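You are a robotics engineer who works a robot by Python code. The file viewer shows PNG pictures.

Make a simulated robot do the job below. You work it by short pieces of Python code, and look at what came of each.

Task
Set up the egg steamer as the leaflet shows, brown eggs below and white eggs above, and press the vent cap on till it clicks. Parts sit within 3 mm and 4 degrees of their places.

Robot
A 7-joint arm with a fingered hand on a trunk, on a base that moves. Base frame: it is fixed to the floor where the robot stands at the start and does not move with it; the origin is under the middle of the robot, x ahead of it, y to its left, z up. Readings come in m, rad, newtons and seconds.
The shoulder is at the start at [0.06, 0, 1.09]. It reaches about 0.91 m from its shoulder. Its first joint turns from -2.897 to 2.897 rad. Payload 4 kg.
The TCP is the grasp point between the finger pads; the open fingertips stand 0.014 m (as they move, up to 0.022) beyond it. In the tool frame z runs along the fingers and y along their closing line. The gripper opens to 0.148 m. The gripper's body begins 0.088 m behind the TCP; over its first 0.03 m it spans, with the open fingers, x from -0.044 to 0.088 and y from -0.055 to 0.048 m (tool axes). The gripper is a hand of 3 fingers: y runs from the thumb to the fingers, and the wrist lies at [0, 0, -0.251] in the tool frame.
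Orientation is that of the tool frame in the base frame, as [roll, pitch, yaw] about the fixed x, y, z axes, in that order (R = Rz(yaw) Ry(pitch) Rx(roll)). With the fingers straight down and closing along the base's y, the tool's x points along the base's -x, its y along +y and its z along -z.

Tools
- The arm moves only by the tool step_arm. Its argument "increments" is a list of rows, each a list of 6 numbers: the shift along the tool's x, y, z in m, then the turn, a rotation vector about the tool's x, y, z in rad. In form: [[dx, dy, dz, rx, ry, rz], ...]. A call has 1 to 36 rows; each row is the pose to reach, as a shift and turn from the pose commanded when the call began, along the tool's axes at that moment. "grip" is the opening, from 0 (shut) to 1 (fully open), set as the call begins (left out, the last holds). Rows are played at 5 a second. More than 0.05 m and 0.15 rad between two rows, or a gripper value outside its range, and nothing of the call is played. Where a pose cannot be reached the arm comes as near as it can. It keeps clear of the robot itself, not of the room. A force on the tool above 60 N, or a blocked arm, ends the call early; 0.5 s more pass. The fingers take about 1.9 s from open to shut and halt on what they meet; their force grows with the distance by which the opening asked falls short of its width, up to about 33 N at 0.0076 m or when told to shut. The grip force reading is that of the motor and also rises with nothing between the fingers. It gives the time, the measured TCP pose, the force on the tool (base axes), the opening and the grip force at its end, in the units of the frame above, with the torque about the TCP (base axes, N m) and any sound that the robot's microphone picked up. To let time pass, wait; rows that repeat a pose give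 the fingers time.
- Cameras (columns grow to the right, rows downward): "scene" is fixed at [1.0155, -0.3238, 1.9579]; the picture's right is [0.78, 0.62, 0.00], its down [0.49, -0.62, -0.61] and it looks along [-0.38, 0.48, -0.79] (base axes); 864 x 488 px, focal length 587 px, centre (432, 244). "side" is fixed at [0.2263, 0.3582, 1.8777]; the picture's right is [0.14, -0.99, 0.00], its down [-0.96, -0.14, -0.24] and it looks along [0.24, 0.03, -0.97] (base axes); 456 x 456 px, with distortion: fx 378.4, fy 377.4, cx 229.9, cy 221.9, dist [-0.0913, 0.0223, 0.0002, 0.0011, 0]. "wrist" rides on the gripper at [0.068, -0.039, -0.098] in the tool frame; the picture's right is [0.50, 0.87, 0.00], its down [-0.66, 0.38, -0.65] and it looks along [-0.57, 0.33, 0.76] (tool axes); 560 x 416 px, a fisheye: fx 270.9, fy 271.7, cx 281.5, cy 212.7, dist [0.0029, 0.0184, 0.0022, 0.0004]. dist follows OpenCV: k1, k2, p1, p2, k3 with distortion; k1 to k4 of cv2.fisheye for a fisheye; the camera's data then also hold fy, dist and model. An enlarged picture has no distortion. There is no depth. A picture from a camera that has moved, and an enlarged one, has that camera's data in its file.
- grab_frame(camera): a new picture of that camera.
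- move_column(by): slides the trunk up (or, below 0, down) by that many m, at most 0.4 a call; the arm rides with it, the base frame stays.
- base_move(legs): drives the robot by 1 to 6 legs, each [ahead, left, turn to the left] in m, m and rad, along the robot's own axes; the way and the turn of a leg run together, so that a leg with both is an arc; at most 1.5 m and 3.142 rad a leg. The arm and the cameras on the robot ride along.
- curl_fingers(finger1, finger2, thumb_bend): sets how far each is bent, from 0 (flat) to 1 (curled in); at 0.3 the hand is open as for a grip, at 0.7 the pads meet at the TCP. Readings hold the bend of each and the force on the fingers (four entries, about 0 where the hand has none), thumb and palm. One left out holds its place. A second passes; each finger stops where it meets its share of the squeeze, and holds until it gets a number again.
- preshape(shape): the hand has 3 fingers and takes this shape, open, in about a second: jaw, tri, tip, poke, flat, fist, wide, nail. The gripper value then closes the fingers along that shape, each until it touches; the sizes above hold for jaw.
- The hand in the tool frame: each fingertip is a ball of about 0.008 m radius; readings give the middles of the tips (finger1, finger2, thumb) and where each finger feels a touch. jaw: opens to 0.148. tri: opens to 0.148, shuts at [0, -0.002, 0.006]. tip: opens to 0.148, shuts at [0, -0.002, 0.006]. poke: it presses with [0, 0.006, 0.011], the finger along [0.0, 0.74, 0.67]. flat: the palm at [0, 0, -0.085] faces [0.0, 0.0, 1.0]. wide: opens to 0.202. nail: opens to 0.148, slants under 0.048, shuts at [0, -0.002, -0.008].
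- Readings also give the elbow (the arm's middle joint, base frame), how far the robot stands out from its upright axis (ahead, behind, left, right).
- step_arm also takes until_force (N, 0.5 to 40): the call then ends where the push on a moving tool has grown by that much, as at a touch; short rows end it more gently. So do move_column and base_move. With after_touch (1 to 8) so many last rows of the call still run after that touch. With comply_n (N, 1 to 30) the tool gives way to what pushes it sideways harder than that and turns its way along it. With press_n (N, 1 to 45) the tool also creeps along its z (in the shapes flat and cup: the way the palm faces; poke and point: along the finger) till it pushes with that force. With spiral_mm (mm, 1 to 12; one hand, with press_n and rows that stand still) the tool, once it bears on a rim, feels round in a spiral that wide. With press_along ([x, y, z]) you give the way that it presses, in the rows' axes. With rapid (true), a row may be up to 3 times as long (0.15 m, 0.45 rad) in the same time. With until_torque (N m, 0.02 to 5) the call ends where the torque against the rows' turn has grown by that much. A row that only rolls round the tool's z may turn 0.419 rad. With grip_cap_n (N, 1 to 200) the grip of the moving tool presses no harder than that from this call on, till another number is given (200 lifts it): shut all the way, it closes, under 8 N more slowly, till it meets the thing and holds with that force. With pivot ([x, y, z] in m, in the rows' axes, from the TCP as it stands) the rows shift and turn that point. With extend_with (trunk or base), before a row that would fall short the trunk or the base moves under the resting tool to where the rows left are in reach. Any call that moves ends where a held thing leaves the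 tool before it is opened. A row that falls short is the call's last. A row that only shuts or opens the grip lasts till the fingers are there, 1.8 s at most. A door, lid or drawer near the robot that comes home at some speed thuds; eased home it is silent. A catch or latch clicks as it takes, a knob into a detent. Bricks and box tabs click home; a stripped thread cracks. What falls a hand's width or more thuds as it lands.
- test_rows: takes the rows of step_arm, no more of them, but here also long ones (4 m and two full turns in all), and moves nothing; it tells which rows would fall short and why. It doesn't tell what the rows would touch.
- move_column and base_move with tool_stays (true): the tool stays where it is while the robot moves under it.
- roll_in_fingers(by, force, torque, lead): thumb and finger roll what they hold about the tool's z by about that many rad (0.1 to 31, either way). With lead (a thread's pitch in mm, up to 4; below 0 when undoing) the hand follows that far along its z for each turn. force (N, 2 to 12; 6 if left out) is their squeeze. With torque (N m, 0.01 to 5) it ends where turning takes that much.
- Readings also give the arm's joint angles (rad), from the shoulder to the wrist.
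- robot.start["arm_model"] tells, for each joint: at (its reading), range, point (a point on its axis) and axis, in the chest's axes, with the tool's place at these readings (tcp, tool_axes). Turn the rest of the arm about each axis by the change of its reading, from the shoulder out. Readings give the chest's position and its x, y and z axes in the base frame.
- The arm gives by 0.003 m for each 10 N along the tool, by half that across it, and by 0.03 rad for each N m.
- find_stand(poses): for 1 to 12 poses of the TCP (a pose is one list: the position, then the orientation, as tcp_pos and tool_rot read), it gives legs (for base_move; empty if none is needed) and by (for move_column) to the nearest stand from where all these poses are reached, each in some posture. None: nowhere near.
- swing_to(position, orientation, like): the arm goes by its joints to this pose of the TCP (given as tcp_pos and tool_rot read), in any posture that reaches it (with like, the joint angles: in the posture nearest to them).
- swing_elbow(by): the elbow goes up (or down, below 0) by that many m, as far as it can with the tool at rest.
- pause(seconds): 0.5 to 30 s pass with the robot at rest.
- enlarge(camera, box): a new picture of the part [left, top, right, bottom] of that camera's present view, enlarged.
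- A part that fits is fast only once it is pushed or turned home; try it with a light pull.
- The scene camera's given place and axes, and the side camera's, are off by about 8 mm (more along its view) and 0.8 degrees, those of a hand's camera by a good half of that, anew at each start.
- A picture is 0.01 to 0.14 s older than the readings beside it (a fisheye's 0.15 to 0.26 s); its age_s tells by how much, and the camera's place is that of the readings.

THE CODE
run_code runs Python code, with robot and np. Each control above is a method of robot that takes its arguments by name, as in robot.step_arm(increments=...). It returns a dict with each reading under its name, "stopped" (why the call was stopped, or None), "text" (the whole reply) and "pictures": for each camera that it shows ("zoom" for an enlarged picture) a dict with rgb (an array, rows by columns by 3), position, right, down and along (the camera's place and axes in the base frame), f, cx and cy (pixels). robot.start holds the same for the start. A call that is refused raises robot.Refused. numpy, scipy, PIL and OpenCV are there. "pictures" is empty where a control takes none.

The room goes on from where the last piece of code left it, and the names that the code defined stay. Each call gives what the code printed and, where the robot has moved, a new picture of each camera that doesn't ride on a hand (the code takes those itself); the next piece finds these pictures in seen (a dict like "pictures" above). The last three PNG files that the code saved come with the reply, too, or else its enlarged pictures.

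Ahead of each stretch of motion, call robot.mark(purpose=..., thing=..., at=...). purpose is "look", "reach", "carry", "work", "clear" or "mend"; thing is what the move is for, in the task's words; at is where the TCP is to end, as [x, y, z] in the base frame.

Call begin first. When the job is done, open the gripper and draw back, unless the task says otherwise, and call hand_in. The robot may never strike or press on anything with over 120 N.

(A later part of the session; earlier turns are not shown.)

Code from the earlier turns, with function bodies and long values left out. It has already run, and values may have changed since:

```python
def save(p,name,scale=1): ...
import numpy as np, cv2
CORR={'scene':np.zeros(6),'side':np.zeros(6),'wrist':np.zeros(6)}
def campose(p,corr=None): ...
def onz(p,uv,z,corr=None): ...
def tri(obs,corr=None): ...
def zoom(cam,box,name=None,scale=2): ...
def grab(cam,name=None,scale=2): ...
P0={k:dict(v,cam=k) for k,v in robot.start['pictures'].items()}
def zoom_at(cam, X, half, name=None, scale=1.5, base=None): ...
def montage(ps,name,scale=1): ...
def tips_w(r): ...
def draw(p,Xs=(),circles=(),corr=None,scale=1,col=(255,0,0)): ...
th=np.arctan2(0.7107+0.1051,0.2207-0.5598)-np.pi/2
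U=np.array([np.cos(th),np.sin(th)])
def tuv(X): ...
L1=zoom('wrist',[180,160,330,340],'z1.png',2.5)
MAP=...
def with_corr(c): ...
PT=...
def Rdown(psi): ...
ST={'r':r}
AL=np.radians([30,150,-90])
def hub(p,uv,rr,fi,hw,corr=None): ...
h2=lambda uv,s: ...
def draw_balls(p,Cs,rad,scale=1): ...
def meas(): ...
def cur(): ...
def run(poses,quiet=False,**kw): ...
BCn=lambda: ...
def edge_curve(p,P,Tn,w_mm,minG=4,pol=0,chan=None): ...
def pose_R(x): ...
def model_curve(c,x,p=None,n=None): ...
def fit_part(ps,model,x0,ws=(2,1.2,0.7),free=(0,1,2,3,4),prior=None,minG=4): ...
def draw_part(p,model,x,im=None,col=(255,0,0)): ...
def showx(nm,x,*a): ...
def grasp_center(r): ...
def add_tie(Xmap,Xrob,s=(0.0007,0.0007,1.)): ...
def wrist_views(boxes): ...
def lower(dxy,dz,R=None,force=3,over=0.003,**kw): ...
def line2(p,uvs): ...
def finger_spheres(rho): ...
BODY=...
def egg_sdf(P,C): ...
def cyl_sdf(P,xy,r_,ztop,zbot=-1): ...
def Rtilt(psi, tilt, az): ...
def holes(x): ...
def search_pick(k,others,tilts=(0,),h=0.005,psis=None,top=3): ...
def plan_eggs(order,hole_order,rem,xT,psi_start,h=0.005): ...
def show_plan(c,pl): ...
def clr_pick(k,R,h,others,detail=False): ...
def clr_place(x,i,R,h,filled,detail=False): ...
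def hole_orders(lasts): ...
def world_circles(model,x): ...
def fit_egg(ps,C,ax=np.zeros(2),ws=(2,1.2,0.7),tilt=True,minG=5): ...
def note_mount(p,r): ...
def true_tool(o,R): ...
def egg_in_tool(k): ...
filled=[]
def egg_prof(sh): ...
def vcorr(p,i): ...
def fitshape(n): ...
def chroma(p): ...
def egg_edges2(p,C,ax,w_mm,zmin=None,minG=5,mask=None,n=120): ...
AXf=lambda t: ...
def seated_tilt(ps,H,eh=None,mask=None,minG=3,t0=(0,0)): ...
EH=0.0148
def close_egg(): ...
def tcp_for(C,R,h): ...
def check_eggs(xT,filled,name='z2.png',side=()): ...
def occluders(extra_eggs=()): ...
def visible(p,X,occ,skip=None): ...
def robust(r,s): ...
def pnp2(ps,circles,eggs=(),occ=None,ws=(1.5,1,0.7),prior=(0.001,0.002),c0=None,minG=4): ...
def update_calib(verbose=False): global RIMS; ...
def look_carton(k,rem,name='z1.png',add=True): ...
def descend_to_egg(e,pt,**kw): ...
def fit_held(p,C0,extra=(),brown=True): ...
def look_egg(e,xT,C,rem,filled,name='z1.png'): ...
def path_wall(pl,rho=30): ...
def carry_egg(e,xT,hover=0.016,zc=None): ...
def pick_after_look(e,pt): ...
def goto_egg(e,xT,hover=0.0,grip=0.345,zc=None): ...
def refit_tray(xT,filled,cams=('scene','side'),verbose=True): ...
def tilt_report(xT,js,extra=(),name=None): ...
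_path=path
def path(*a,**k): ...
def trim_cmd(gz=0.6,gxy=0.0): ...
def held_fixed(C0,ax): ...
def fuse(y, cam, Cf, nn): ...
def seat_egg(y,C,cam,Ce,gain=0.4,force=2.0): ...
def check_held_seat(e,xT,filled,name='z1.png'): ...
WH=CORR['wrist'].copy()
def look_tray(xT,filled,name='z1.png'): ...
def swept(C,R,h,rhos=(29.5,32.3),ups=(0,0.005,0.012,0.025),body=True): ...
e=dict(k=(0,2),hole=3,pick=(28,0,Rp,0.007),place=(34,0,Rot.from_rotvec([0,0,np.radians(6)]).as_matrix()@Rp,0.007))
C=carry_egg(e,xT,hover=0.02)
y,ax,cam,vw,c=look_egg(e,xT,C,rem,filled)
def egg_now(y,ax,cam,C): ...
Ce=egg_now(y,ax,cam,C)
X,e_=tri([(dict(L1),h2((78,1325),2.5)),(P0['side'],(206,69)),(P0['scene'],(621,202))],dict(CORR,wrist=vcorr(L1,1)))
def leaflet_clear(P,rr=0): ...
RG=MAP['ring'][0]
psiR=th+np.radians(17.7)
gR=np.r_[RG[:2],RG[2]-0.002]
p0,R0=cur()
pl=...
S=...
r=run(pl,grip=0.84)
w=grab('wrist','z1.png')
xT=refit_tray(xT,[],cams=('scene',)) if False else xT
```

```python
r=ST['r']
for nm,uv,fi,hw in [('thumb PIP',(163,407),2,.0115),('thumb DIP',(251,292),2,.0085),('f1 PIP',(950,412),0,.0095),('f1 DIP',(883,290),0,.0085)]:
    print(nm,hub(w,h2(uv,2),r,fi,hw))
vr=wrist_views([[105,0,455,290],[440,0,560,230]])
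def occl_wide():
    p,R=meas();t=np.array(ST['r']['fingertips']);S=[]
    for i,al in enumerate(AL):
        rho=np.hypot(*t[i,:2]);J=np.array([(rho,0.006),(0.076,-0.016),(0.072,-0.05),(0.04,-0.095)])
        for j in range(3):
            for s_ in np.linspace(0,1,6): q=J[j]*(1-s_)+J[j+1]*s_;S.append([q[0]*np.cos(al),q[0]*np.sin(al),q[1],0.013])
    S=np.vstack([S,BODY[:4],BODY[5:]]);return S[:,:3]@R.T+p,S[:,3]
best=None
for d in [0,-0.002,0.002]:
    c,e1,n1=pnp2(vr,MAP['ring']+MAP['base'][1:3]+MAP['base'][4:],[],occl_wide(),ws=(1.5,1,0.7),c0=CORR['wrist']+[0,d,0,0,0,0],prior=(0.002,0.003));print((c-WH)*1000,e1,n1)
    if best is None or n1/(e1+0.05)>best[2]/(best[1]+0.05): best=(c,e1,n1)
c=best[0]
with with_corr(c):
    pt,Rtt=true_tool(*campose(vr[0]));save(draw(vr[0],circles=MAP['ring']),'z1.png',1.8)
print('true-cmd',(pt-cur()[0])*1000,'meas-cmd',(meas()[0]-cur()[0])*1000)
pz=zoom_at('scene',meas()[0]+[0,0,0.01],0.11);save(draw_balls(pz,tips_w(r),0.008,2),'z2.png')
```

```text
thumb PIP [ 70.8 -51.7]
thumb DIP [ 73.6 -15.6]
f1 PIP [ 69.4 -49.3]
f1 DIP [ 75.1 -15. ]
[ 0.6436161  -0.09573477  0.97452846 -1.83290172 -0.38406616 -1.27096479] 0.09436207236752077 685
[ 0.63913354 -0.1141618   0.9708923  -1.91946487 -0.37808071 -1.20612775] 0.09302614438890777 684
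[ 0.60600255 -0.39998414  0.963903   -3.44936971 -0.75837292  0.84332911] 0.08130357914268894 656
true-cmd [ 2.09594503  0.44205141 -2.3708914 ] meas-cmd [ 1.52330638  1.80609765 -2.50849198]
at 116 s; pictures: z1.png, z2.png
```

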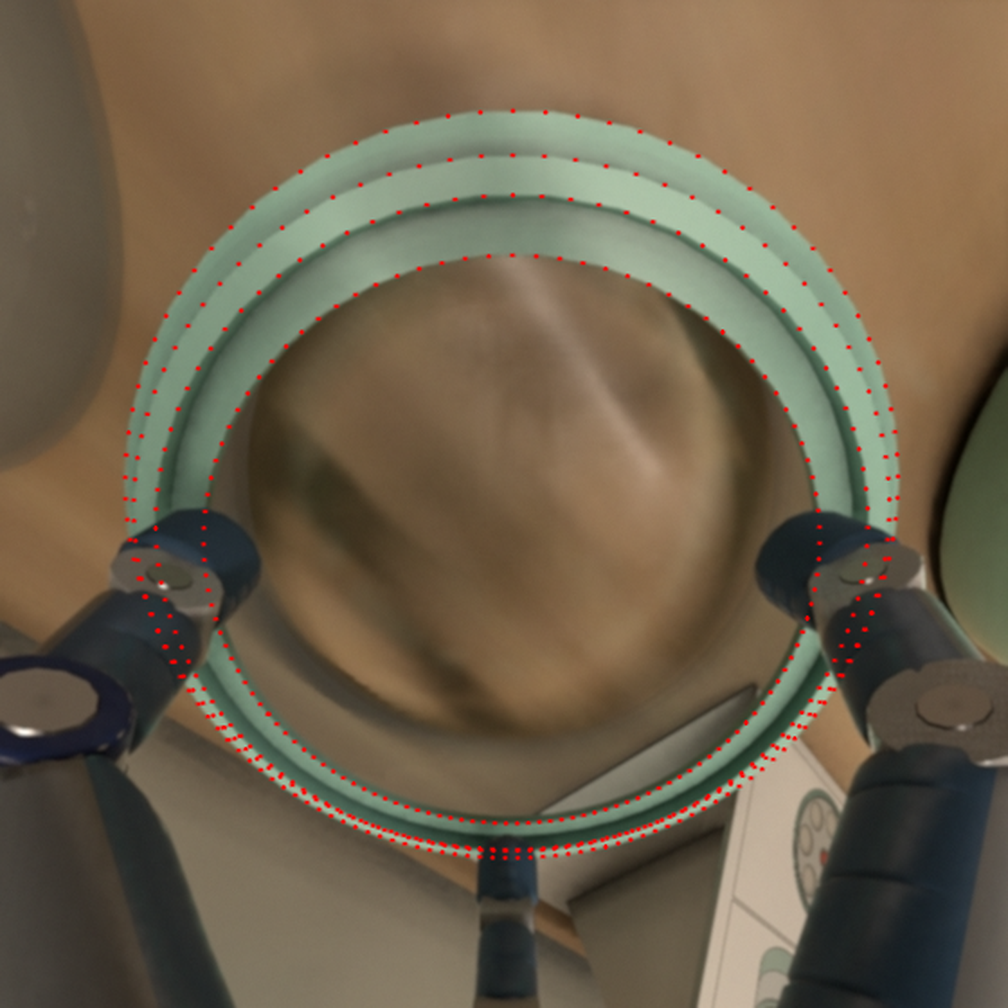

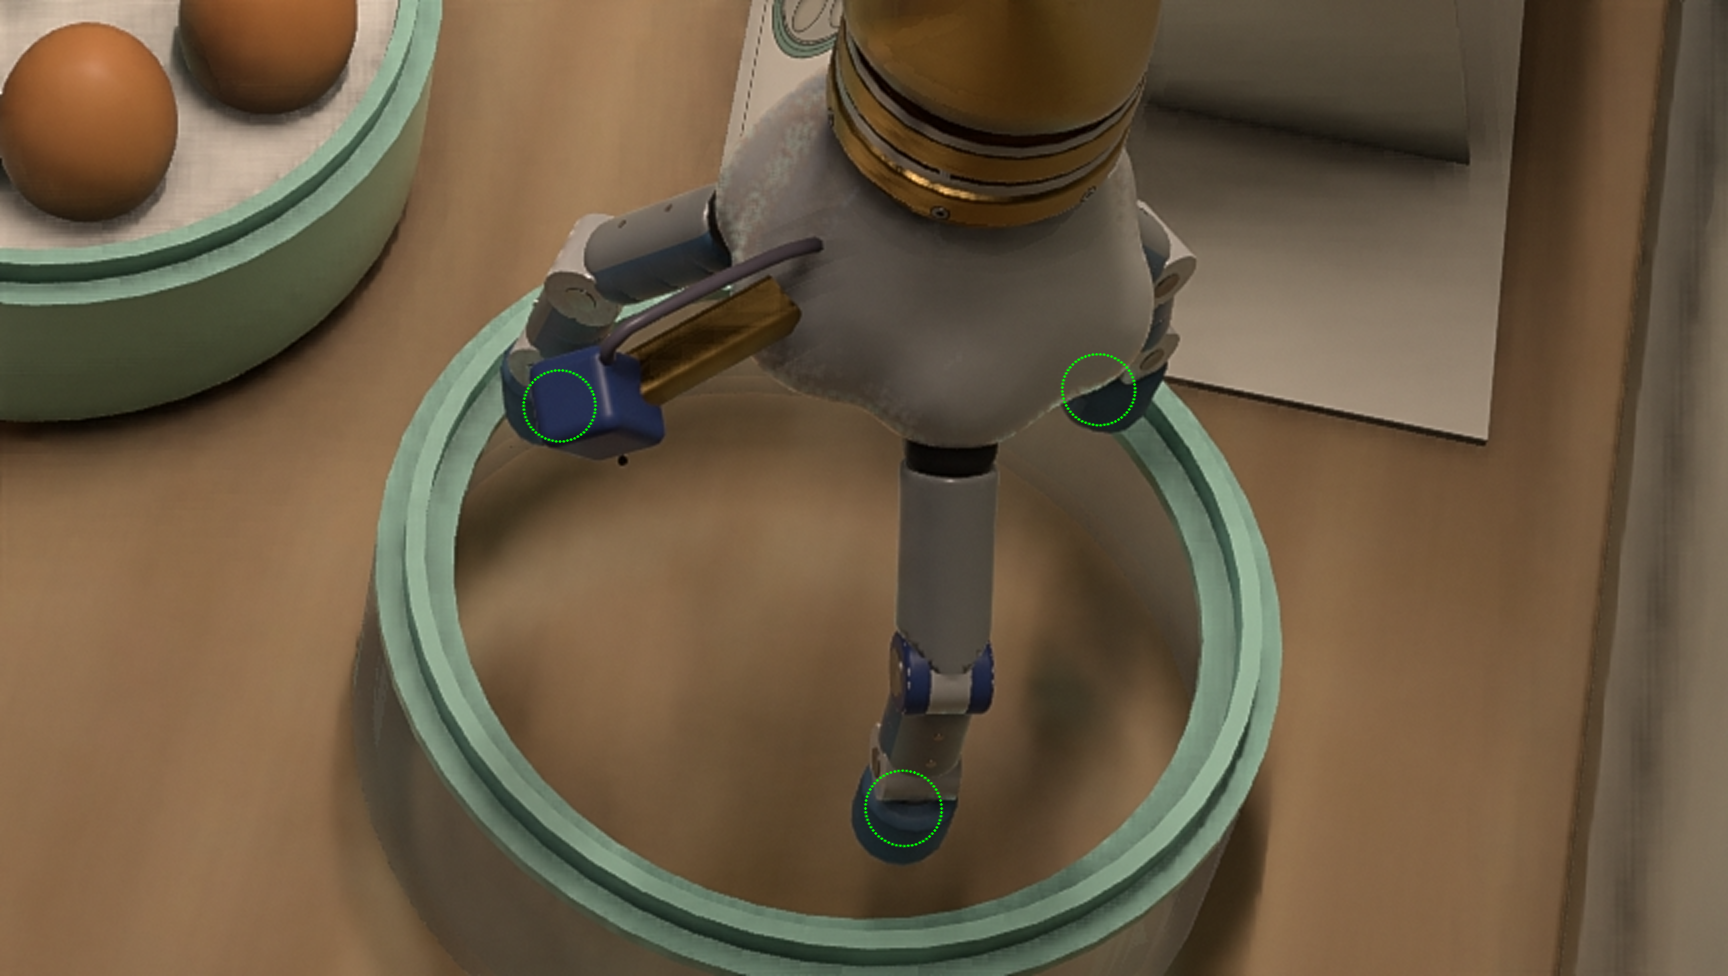

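```python
d=np.r_[cur()[0][:2]-(0.7*pt[:2]+0.3*meas()[0][:2]),0.0022]
g=gR+d;p0=cur()[0]
r=run(path([(np.r_[g[:2],p0[2]-0.008],None),(g,None)],blend=0.006,vmax=0.012,acc=0.005),grip=0.80)
r=run([cur()],grip=0.92,grip_cap_n=15);print(r['fingertips'],grasp_center(r))
w=grab('wrist','z1.png')
pz=zoom_at('scene',meas()[0]+[0,0,0.01],0.11,'z2.png',2)
```

```text
t=117.0 tcp=[0.7651, 0.3563, 0.8618] rot=[3.14, -0.005, -2.429] F=[0.3, -0.6, 0.2] open=0.1167 gf=0.0 ff=[0.0, 0.0, 0.0, 0.0, 0.0, 0.0] stop=None
   joints allow a turn about the tool's z of: [5.585, -1.396]
   err mm [ 2.8  1.  -2.8] mrad [-2.  5.  5.]
t=118.0 tcp=[0.7652, 0.3563, 0.8621] rot=[-3.14, -0.005, -2.427] F=[1.0, 0.2, 0.8] open=0.1357 gf=0.1 ff=[0.4, 0.0, 0.0, 0.1, 0.1, 0.0] stop=None
   mean force: [0.06, 0.09, -0.22]
   touch: [[0.0731, 0.0409, -0.002], -, -]
   joints allow a turn about the tool's z of: [5.585, -1.396]
   err mm [ 2.9  1.  -2.5] mrad [-4.  3.  7.]
[[0.0653, 0.0376, 0.006], [-0.0661, 0.0385, 0.0058], [-0.0002, -0.0755, 0.0064]] (array([0.76549599, 0.35691767, 0.85602967]), array([-0.00065868,  0.00028226,  0.00606667]), np.float64(0.07578364934666325))
at 118 s; pictures: scene, side, z1.png, z2.png
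```

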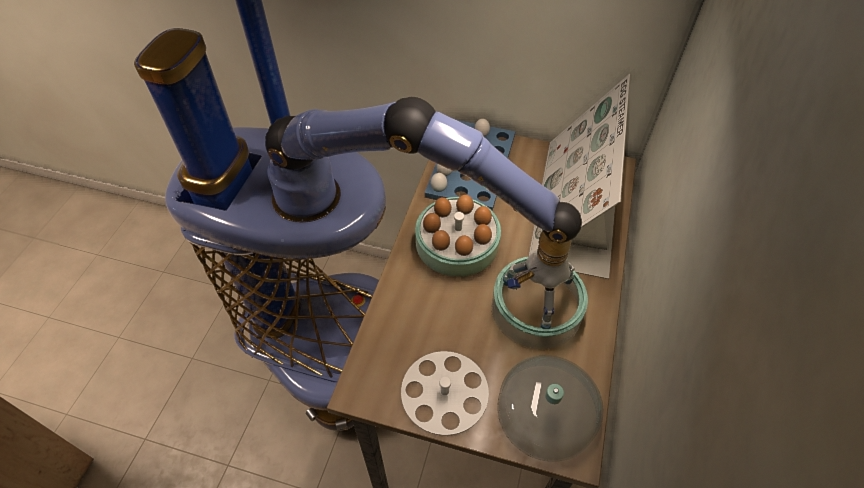

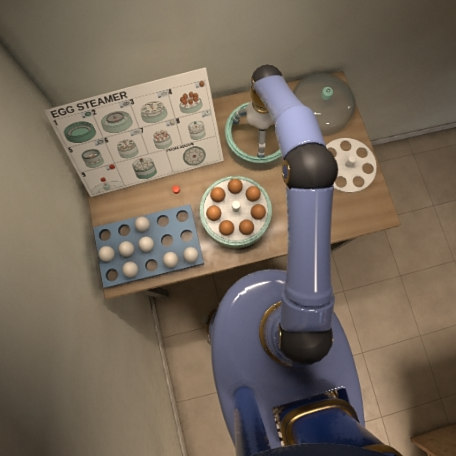

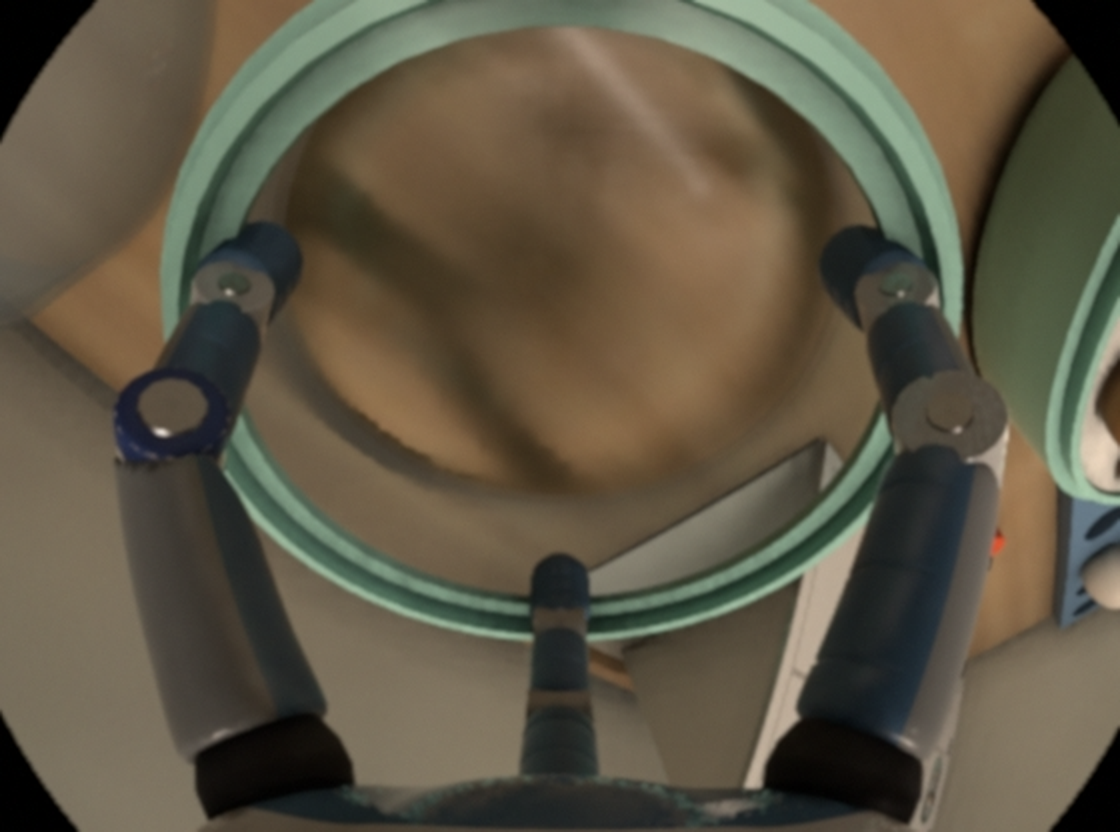

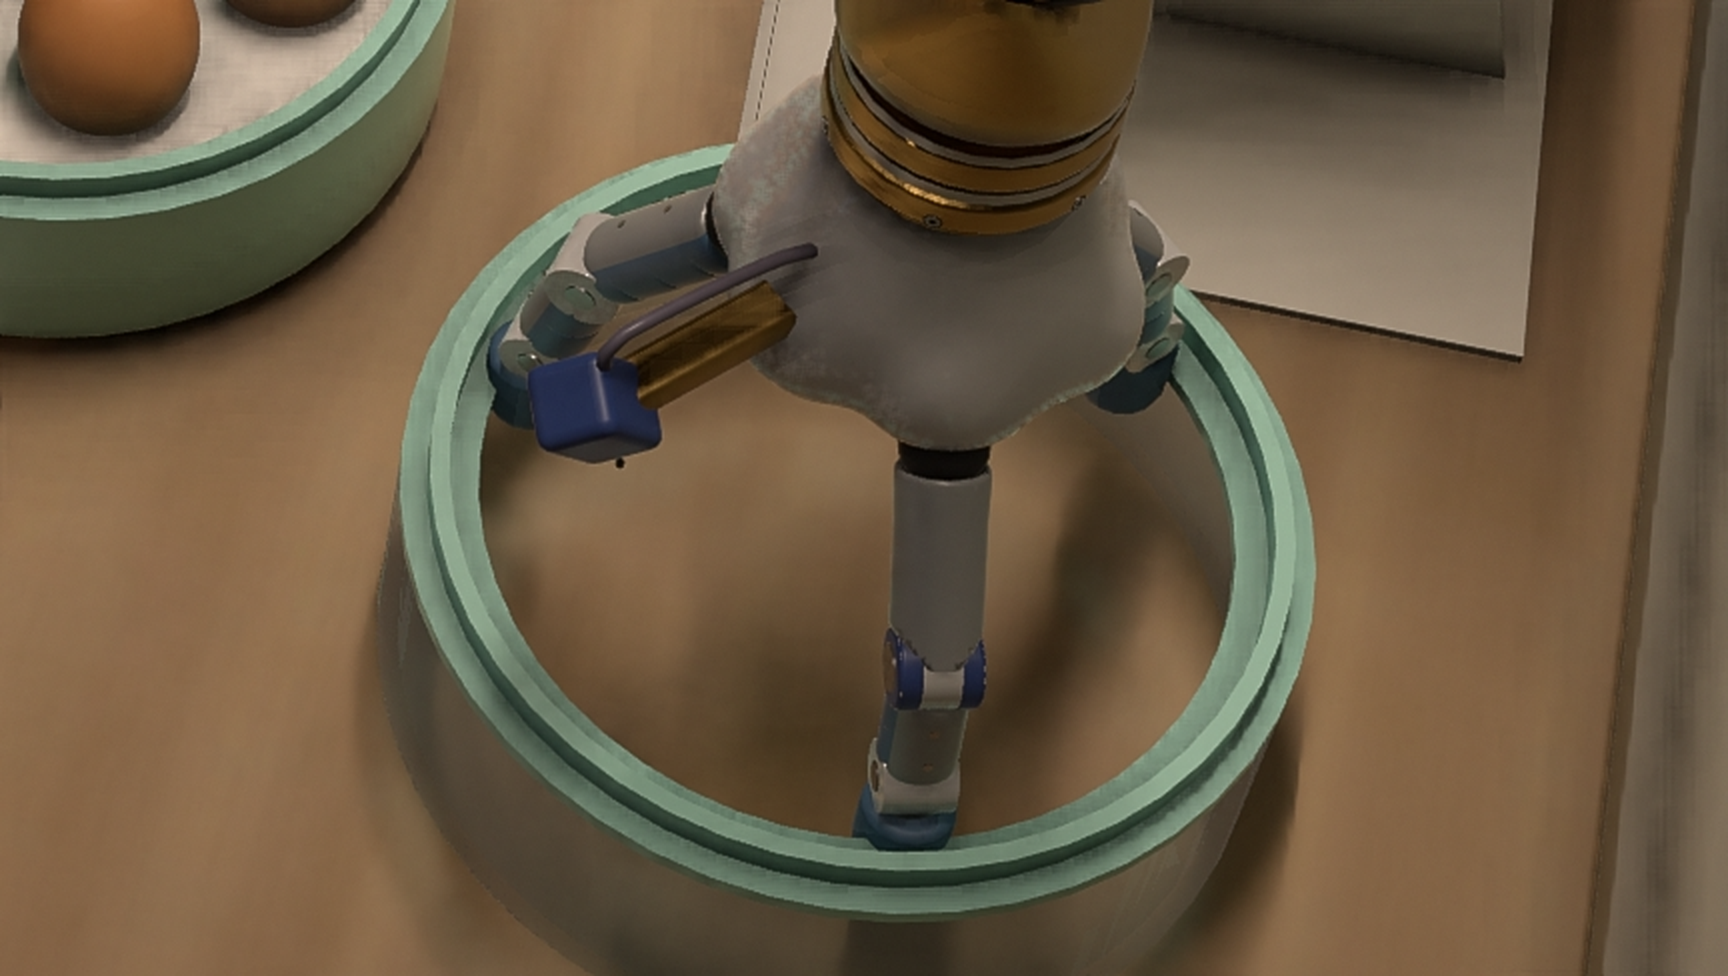

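```python
r=run([cur()],grip=0.96);print(r['fingertips'],grasp_center(r))
```

```text
t=118.9 tcp=[0.7644, 0.3558, 0.8625] rot=[3.141, -0.006, -2.43] F=[2.1, 1.0, 0.7] open=0.1418 gf=0.0 ff=[3.2, 2.2, 0.0, 0.1, 2.7, 0.0] stop=None
   mean force: [0.73, -0.1, 1.02]
   touch: [[0.0731, 0.0422, 0.0031], [-0.0728, 0.0415, 0.0025], [-0.0007, -0.0844, 0.0015]]
   joints allow a turn about the tool's z of: [5.585, -1.396]
   err mm [ 2.1  0.5 -2.1] mrad [-3.  5.  4.]
[[0.0661, 0.0384, 0.0064], [-0.0671, 0.0384, 0.0071], [-0.0002, -0.077, 0.0064]] (array([0.76479962, 0.35604125, 0.85586374]), array([-5.00000000e-04, -8.21923744e-05,  6.63333333e-03]), np.float64(0.07691839266350076))
at 119 s; pictures: scene, side
```

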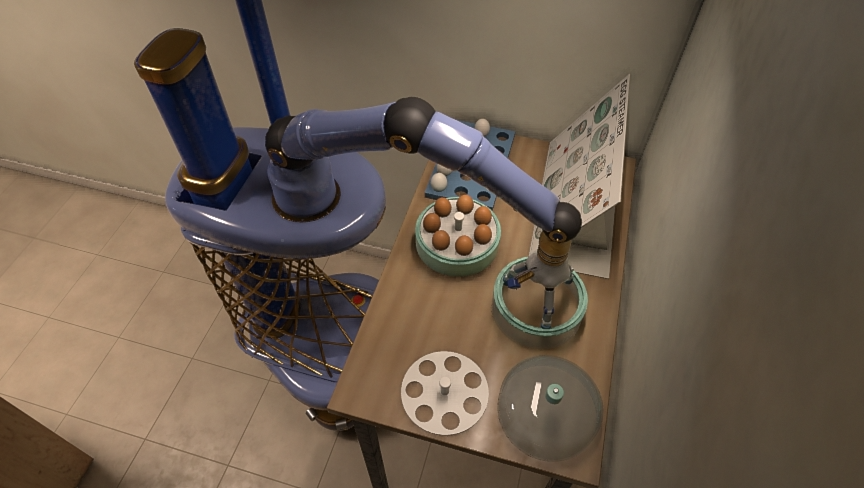

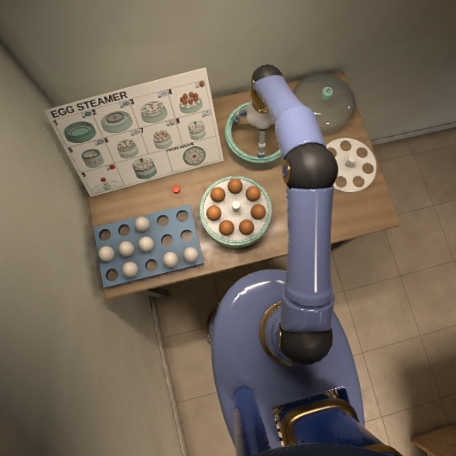

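```python
robot.mark(purpose='carry',thing='ring',at=[*map(float,BCn()),float(MAP['base'][3][2]+0.0606)])
p0,R0=cur()
r=run([(p0,R0),(p0,R0)]+[(p0+[0,0,z],R0) for z in (0.002,0.006,0.012,0.018,0.021)],grip=1.0);print(r['fingertips'])
HR_=RG[2]-PT['table'][2];print('ring height',HR_)
M_ring=[[0,0,c_[2]-PT['table'][2],c_[3]] for c_ in MAP['ring']]
pz=zoom_at('scene',meas()[0]+[0,0,-0.01],0.11);pd=zoom_at('side',meas()[0]+[0,0,-0.01],0.115)
x,e_,n=fit_part([pz,pd],M_ring,np.r_[meas()[0][:2],meas()[0][2]+0.002-HR_,0,0,0],ws=(1.8,1.2,0.7));print(x[:3]-meas()[0],np.degrees(x[3:5]),e_,n)
montage([draw_part(p,M_ring,x) for p in (pz,pd)],'z1.png',1.4)
```

```text
t=121.0 tcp=[0.7645, 0.3562, 0.8824] rot=[-3.14, -0.006, -2.427] F=[-0.1, -0.3, -1.9] open=0.1442 gf=0.2 ff=[13.7, 11.8, 0.0, 0.0, 11.8, 0.0] stop=None
   touch: [[0.0737, 0.0429, 0.0016], [-0.0738, 0.0431, 0.0021], [-0.0006, -0.083, 0.0033]]
   joints allow a turn about the tool's z of: [5.585, -1.396]
   err mm [ 2.2  0.9 -3.2] mrad [-5.  4.  7.]
[[0.0666, 0.04, 0.007], [-0.067, 0.0394, 0.0082], [0.0007, -0.0751, 0.0067]]
ring height 0.0627012237736414
[-0.00256604  0.00077181 -0.06137049] [0.1726308  0.35626569] 0.101 788
at 121 s; pictures: scene, side, z1.png
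```

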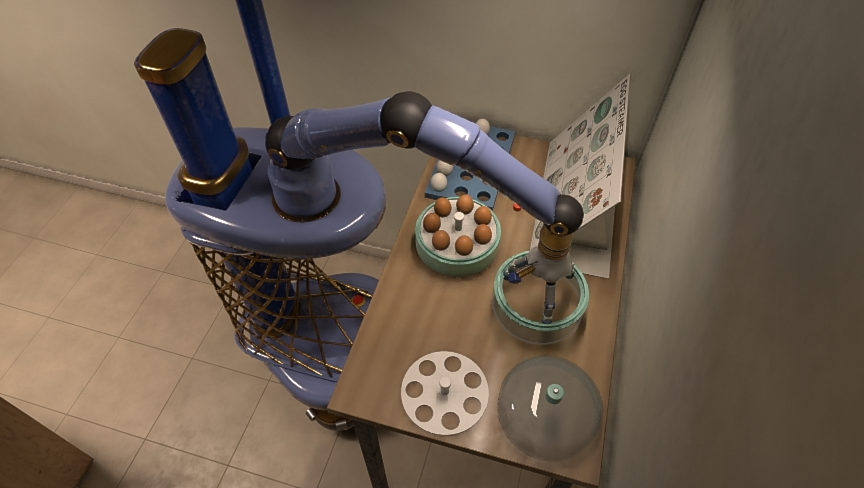

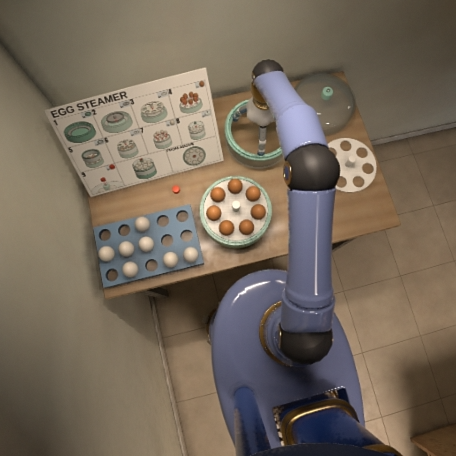

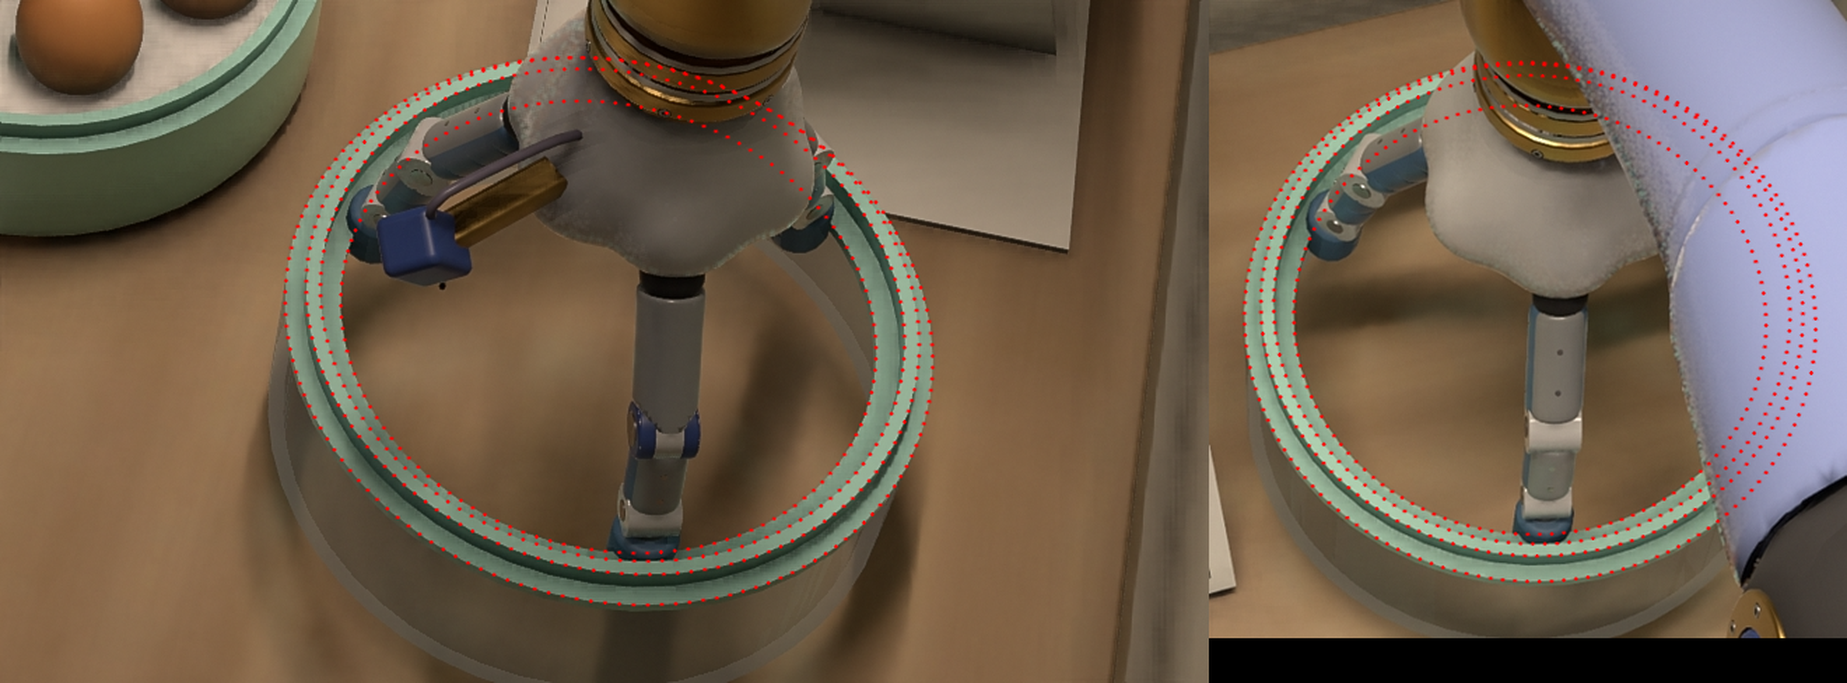

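```python
ring_off=x[:3]-meas()[0];trim_cmd(0.6,0.3)
def ring_pts(pc,top=0.071,n=72):
    a=np.linspace(0,2*np.pi,n,endpoint=False)
    return np.vstack([np.c_[pc[0]+0.0992*np.cos(a),pc[1]+0.0992*np.sin(a),np.full(n,pc[2]+z)] for z in np.linspace(0.002,top,6)])
def stack_clear(P,xT,filled):
    d=[cyl_sdf(P,xT[:2],0.0115,xT[2]+0.046).min()]+[egg_sdf(P,holes(xT)[j]+[0,0,EH]).min() for j in filled]
    return min(d)
def dense(pl,n=3):
    P=[cur()[0]]+[p for p,_ in pl];return [a+(b-a)*t for a,b in zip(P[:-1],P[1:]) for t in np.linspace(0,1,n,endpoint=False)]+[P[-1]]
ledge=MAP['base'][3][2];lip=MAP['base'][1][2]
p0,R0=cur();zc=0.928-ring_off[2];tg=BCn()-ring_off[:2]*0.5
pl=path([(np.r_[p0[:2]-0.02*U,zc+0.005],None),(np.r_[tg,zc],None),(np.r_[tg,lip+0.008-ring_off[2]],None)],blend=[0.055,0.022],vmax=0.032,acc=0.01)
D=dense(pl)
print(len(pl),'leaflet',min(leaflet_clear(ring_pts(p+ring_off),0.002) for p in D),'eggs',min(stack_clear(ring_pts(p+ring_off),xT,filled) for p in D)-0.002,
 'base',min(cyl_sdf(ring_pts(p+ring_off),BCn(),0.1015,lip).min() for p in D)-0.002)
```

```text
17 leaflet 0.017400000000000027 eggs 0.010928722342911817 base 0.008000000000000009
at 121 s; pictures: none, as the robot has not moved
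```

```python
r=run(pl)
def measure_ring(name='z1.png'):
    c0=meas()[0]+ring_off
    pz=zoom_at('scene',c0+[0,0,0.035],0.115);pd=zoom_at('side',c0+[0,0,0.05],0.115)
    best=None
    for d in [(0,0),(0.002,0),(-0.002,0),(0,0.002),(0,-0.002)]:
        x,e_,n=fit_part([pz,pd],M_ring,np.r_[c0+[*d,0],0,0,0],ws=(1.6,1.1,0.7))
        if best is None or n/(e_+.05)>best[2]/(best[1]+.05): best=(x,e_,n)
    x,e_,n=best;showx('ring bottom',x,e_,n,'above ledge mm',round((x[2]-ledge)*1000,1))
    x1,e_,n=fit_part([pz],M_ring,x,ws=(0.7,));showx(' scene only',x1,e_,n)
    bot=[[0,0,0,0.1013,1.3],[0,0,0,0.097,1.3]]
    montage([draw_part(p,bot,x,draw_part(p,M_ring,x),(0,255,0)) for p in (pz,pd)],name,1.4);save(pz,'z2.png',2)
    return x
x=measure_ring()
```

```text
t=124.9 tcp=[0.5151, 0.3884, 0.9352] rot=[-3.141, -0.012, -2.43] F=[-0.4, 0.5, -2.0] open=0.1436 gf=0.1 ff=[18.3, 20.1, 0.0, 0.0, 18.5, 0.0] stop=None
   touch: [[0.0762, 0.0407, -0.0163], [-0.0739, 0.0409, -0.0162], [-0.0007, -0.0807, 0.0038]]
   joints allow a turn about the tool's z of: [5.76, -2.269]
   err mm [ 0.7  0.2 -0.6] mrad [-8.  9.  4.]
ring bottom xy-base mm [-0.73  1.97] z 0.8748 tilt deg [1.49 0.07] yaw 0.0 0.336 455 above ledge mm 16.4
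 scene only xy-base mm [-2.64  4.38] z 0.8716 tilt deg [1.61 0.38] yaw 0.0 0.3 283
at 125 s; pictures: scene, side, z1.png, z2.png
```

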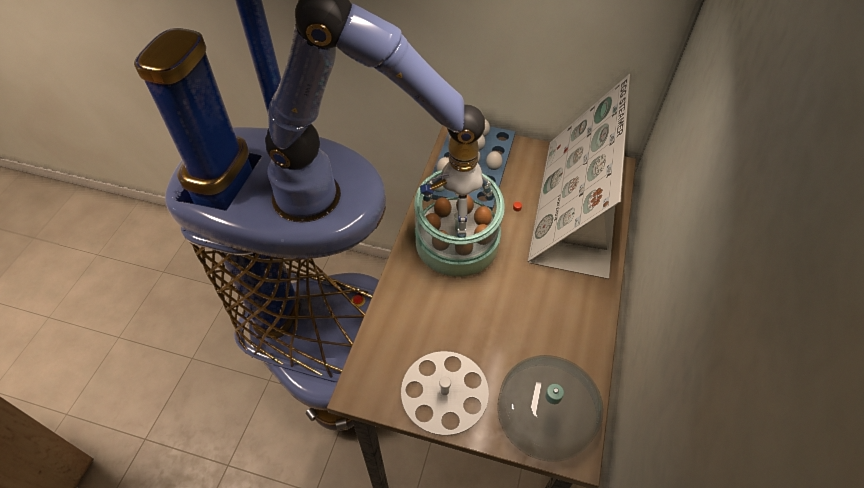

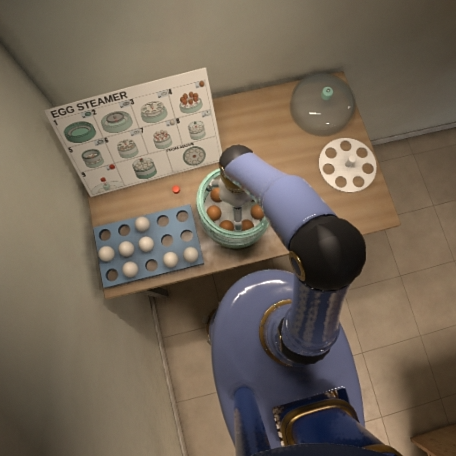

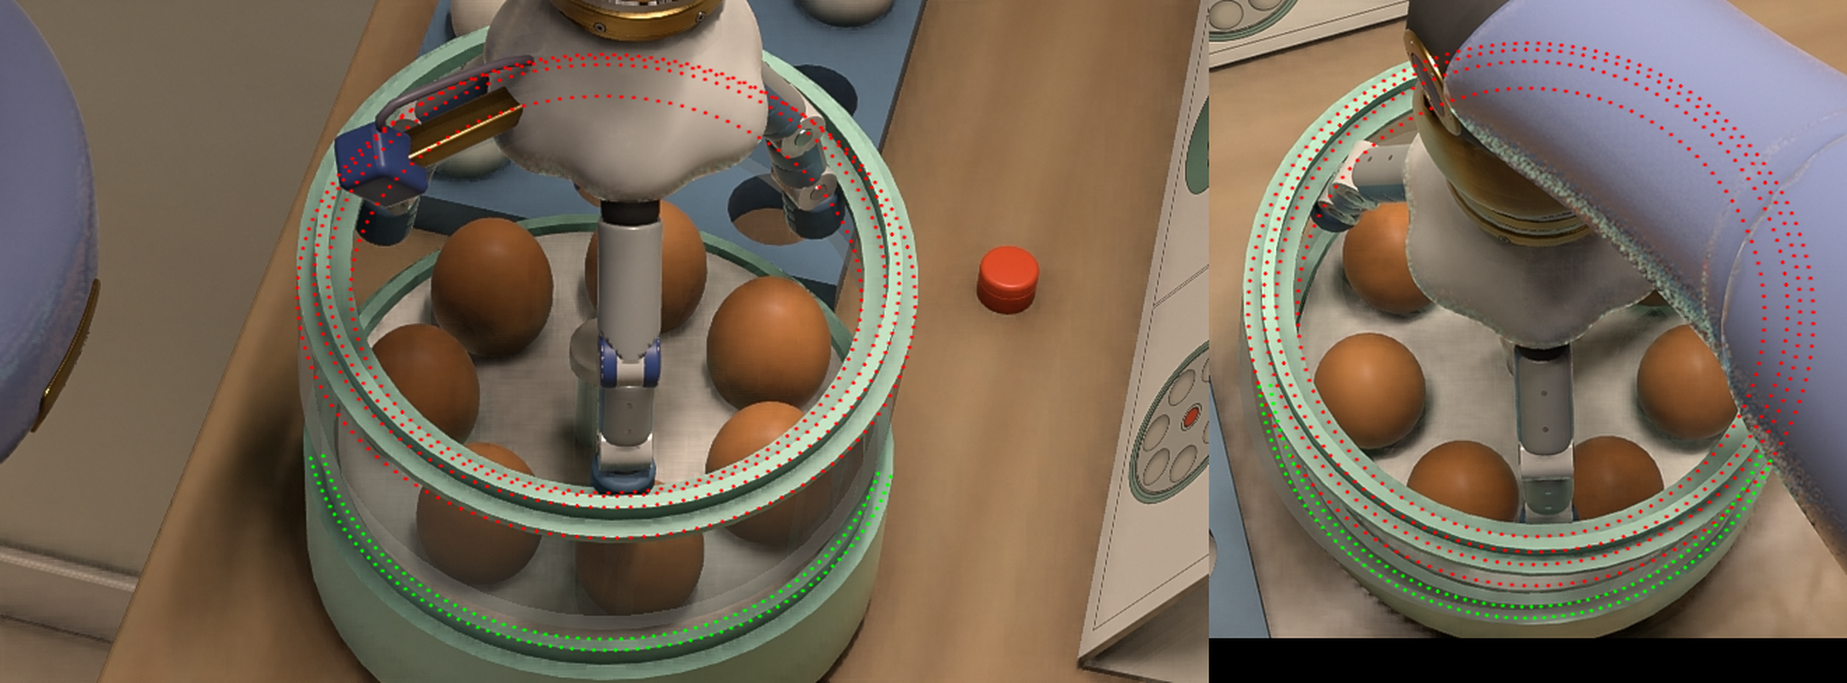

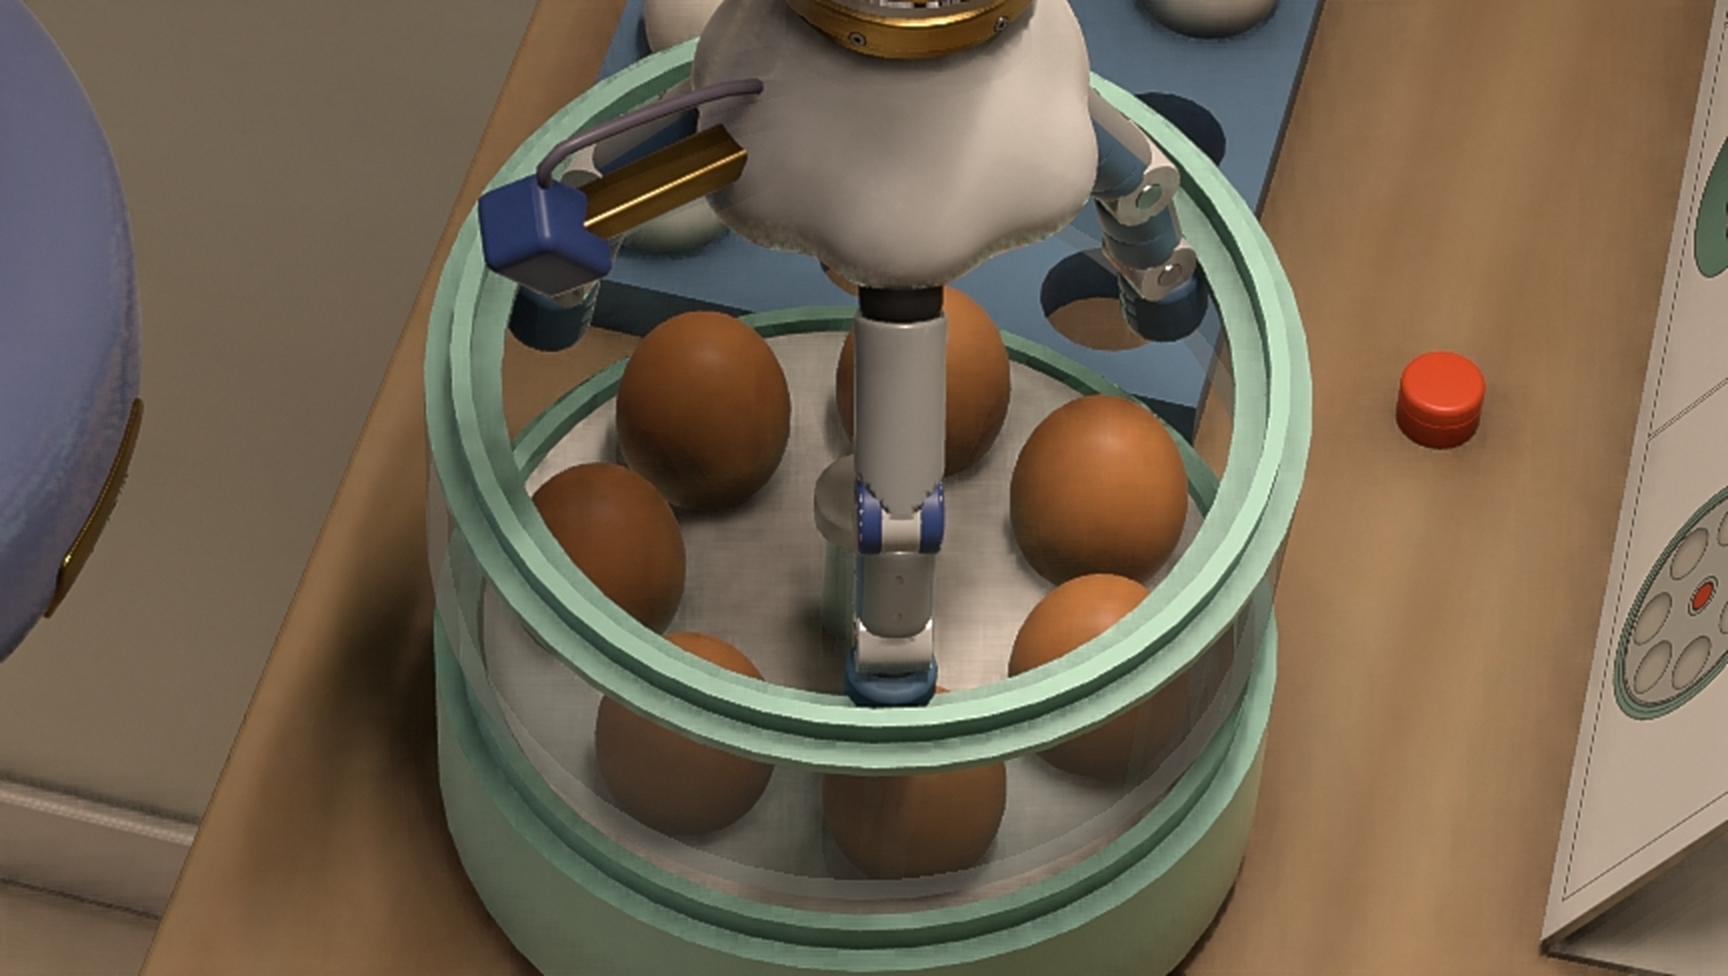

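```python
p,R=meas();Tc=np.array([[0.0762,0.0407,-0.0163],[-0.0739,0.0409,-0.0162],[-0.0007,-0.0807,0.0038]])@R.T+p
nrm=np.cross(Tc[1]-Tc[0],Tc[2]-Tc[0]);nrm*=np.sign(nrm[2])/np.linalg.norm(nrm)
top=Tc.mean(0)+0.002*nrm;x0=np.r_[top-HR_*nrm,-nrm[1],nrm[0],0];showx('guess',x0)
pz=zoom_at('scene',top-[0,0,0.02],0.12);pd=zoom_at('side',top,0.115)
def fit_ring(ps,x0,spread=0.003,tl=0.03,N=14,seed=0):
    rng=np.random.default_rng(seed);best=None
    for i in range(N):
        xs_=x0.copy()
        if i:
            t_=rng.normal(0,tl,2);xs_[3:5]+=t_;xs_[:3]+=rng.normal(0,spread,3)-HR_*np.array([t_[1],-t_[0],0])
        x,e_,n=fit_part(ps,M_ring,xs_,ws=(2.2,1.4,0.7),prior=[.03,.03,.03,.3,.3,.3])
        if best is None or n/(e_+.05)>best[2]/(best[1]+.05): best=(x,e_,n)
    return best
x,e_,n=fit_ring([pz,pd],x0);showx('ring bottom',x,e_,n)
bot=[[0,0,0,0.1013,1.3],[0,0,0,0.097,1.3]]
montage([draw_part(q,bot,x,draw_part(q,M_ring,x),(0,255,0)) for q in (pz,pd)],'z1.png',1.4)
w=grab('wrist','z2.png');print(ST['r']['fingertips'],ST['r']['bend'])
```

```text
guess xy-base mm [-5.5   6.69] z 0.8849 tilt deg [6.56 6.62] yaw 0.0
ring bottom xy-base mm [-7.79  7.51] z 0.8864 tilt deg [5.9  6.35] yaw 0.0 0.101 798
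[[0.0717, 0.0388, 0.0061], [-0.0698, 0.0401, 0.0067], [0.0005, -0.0727, 0.0084]] [0.3, 0.31, 0.32]
at 125 s; pictures: z1.png, z2.png
```

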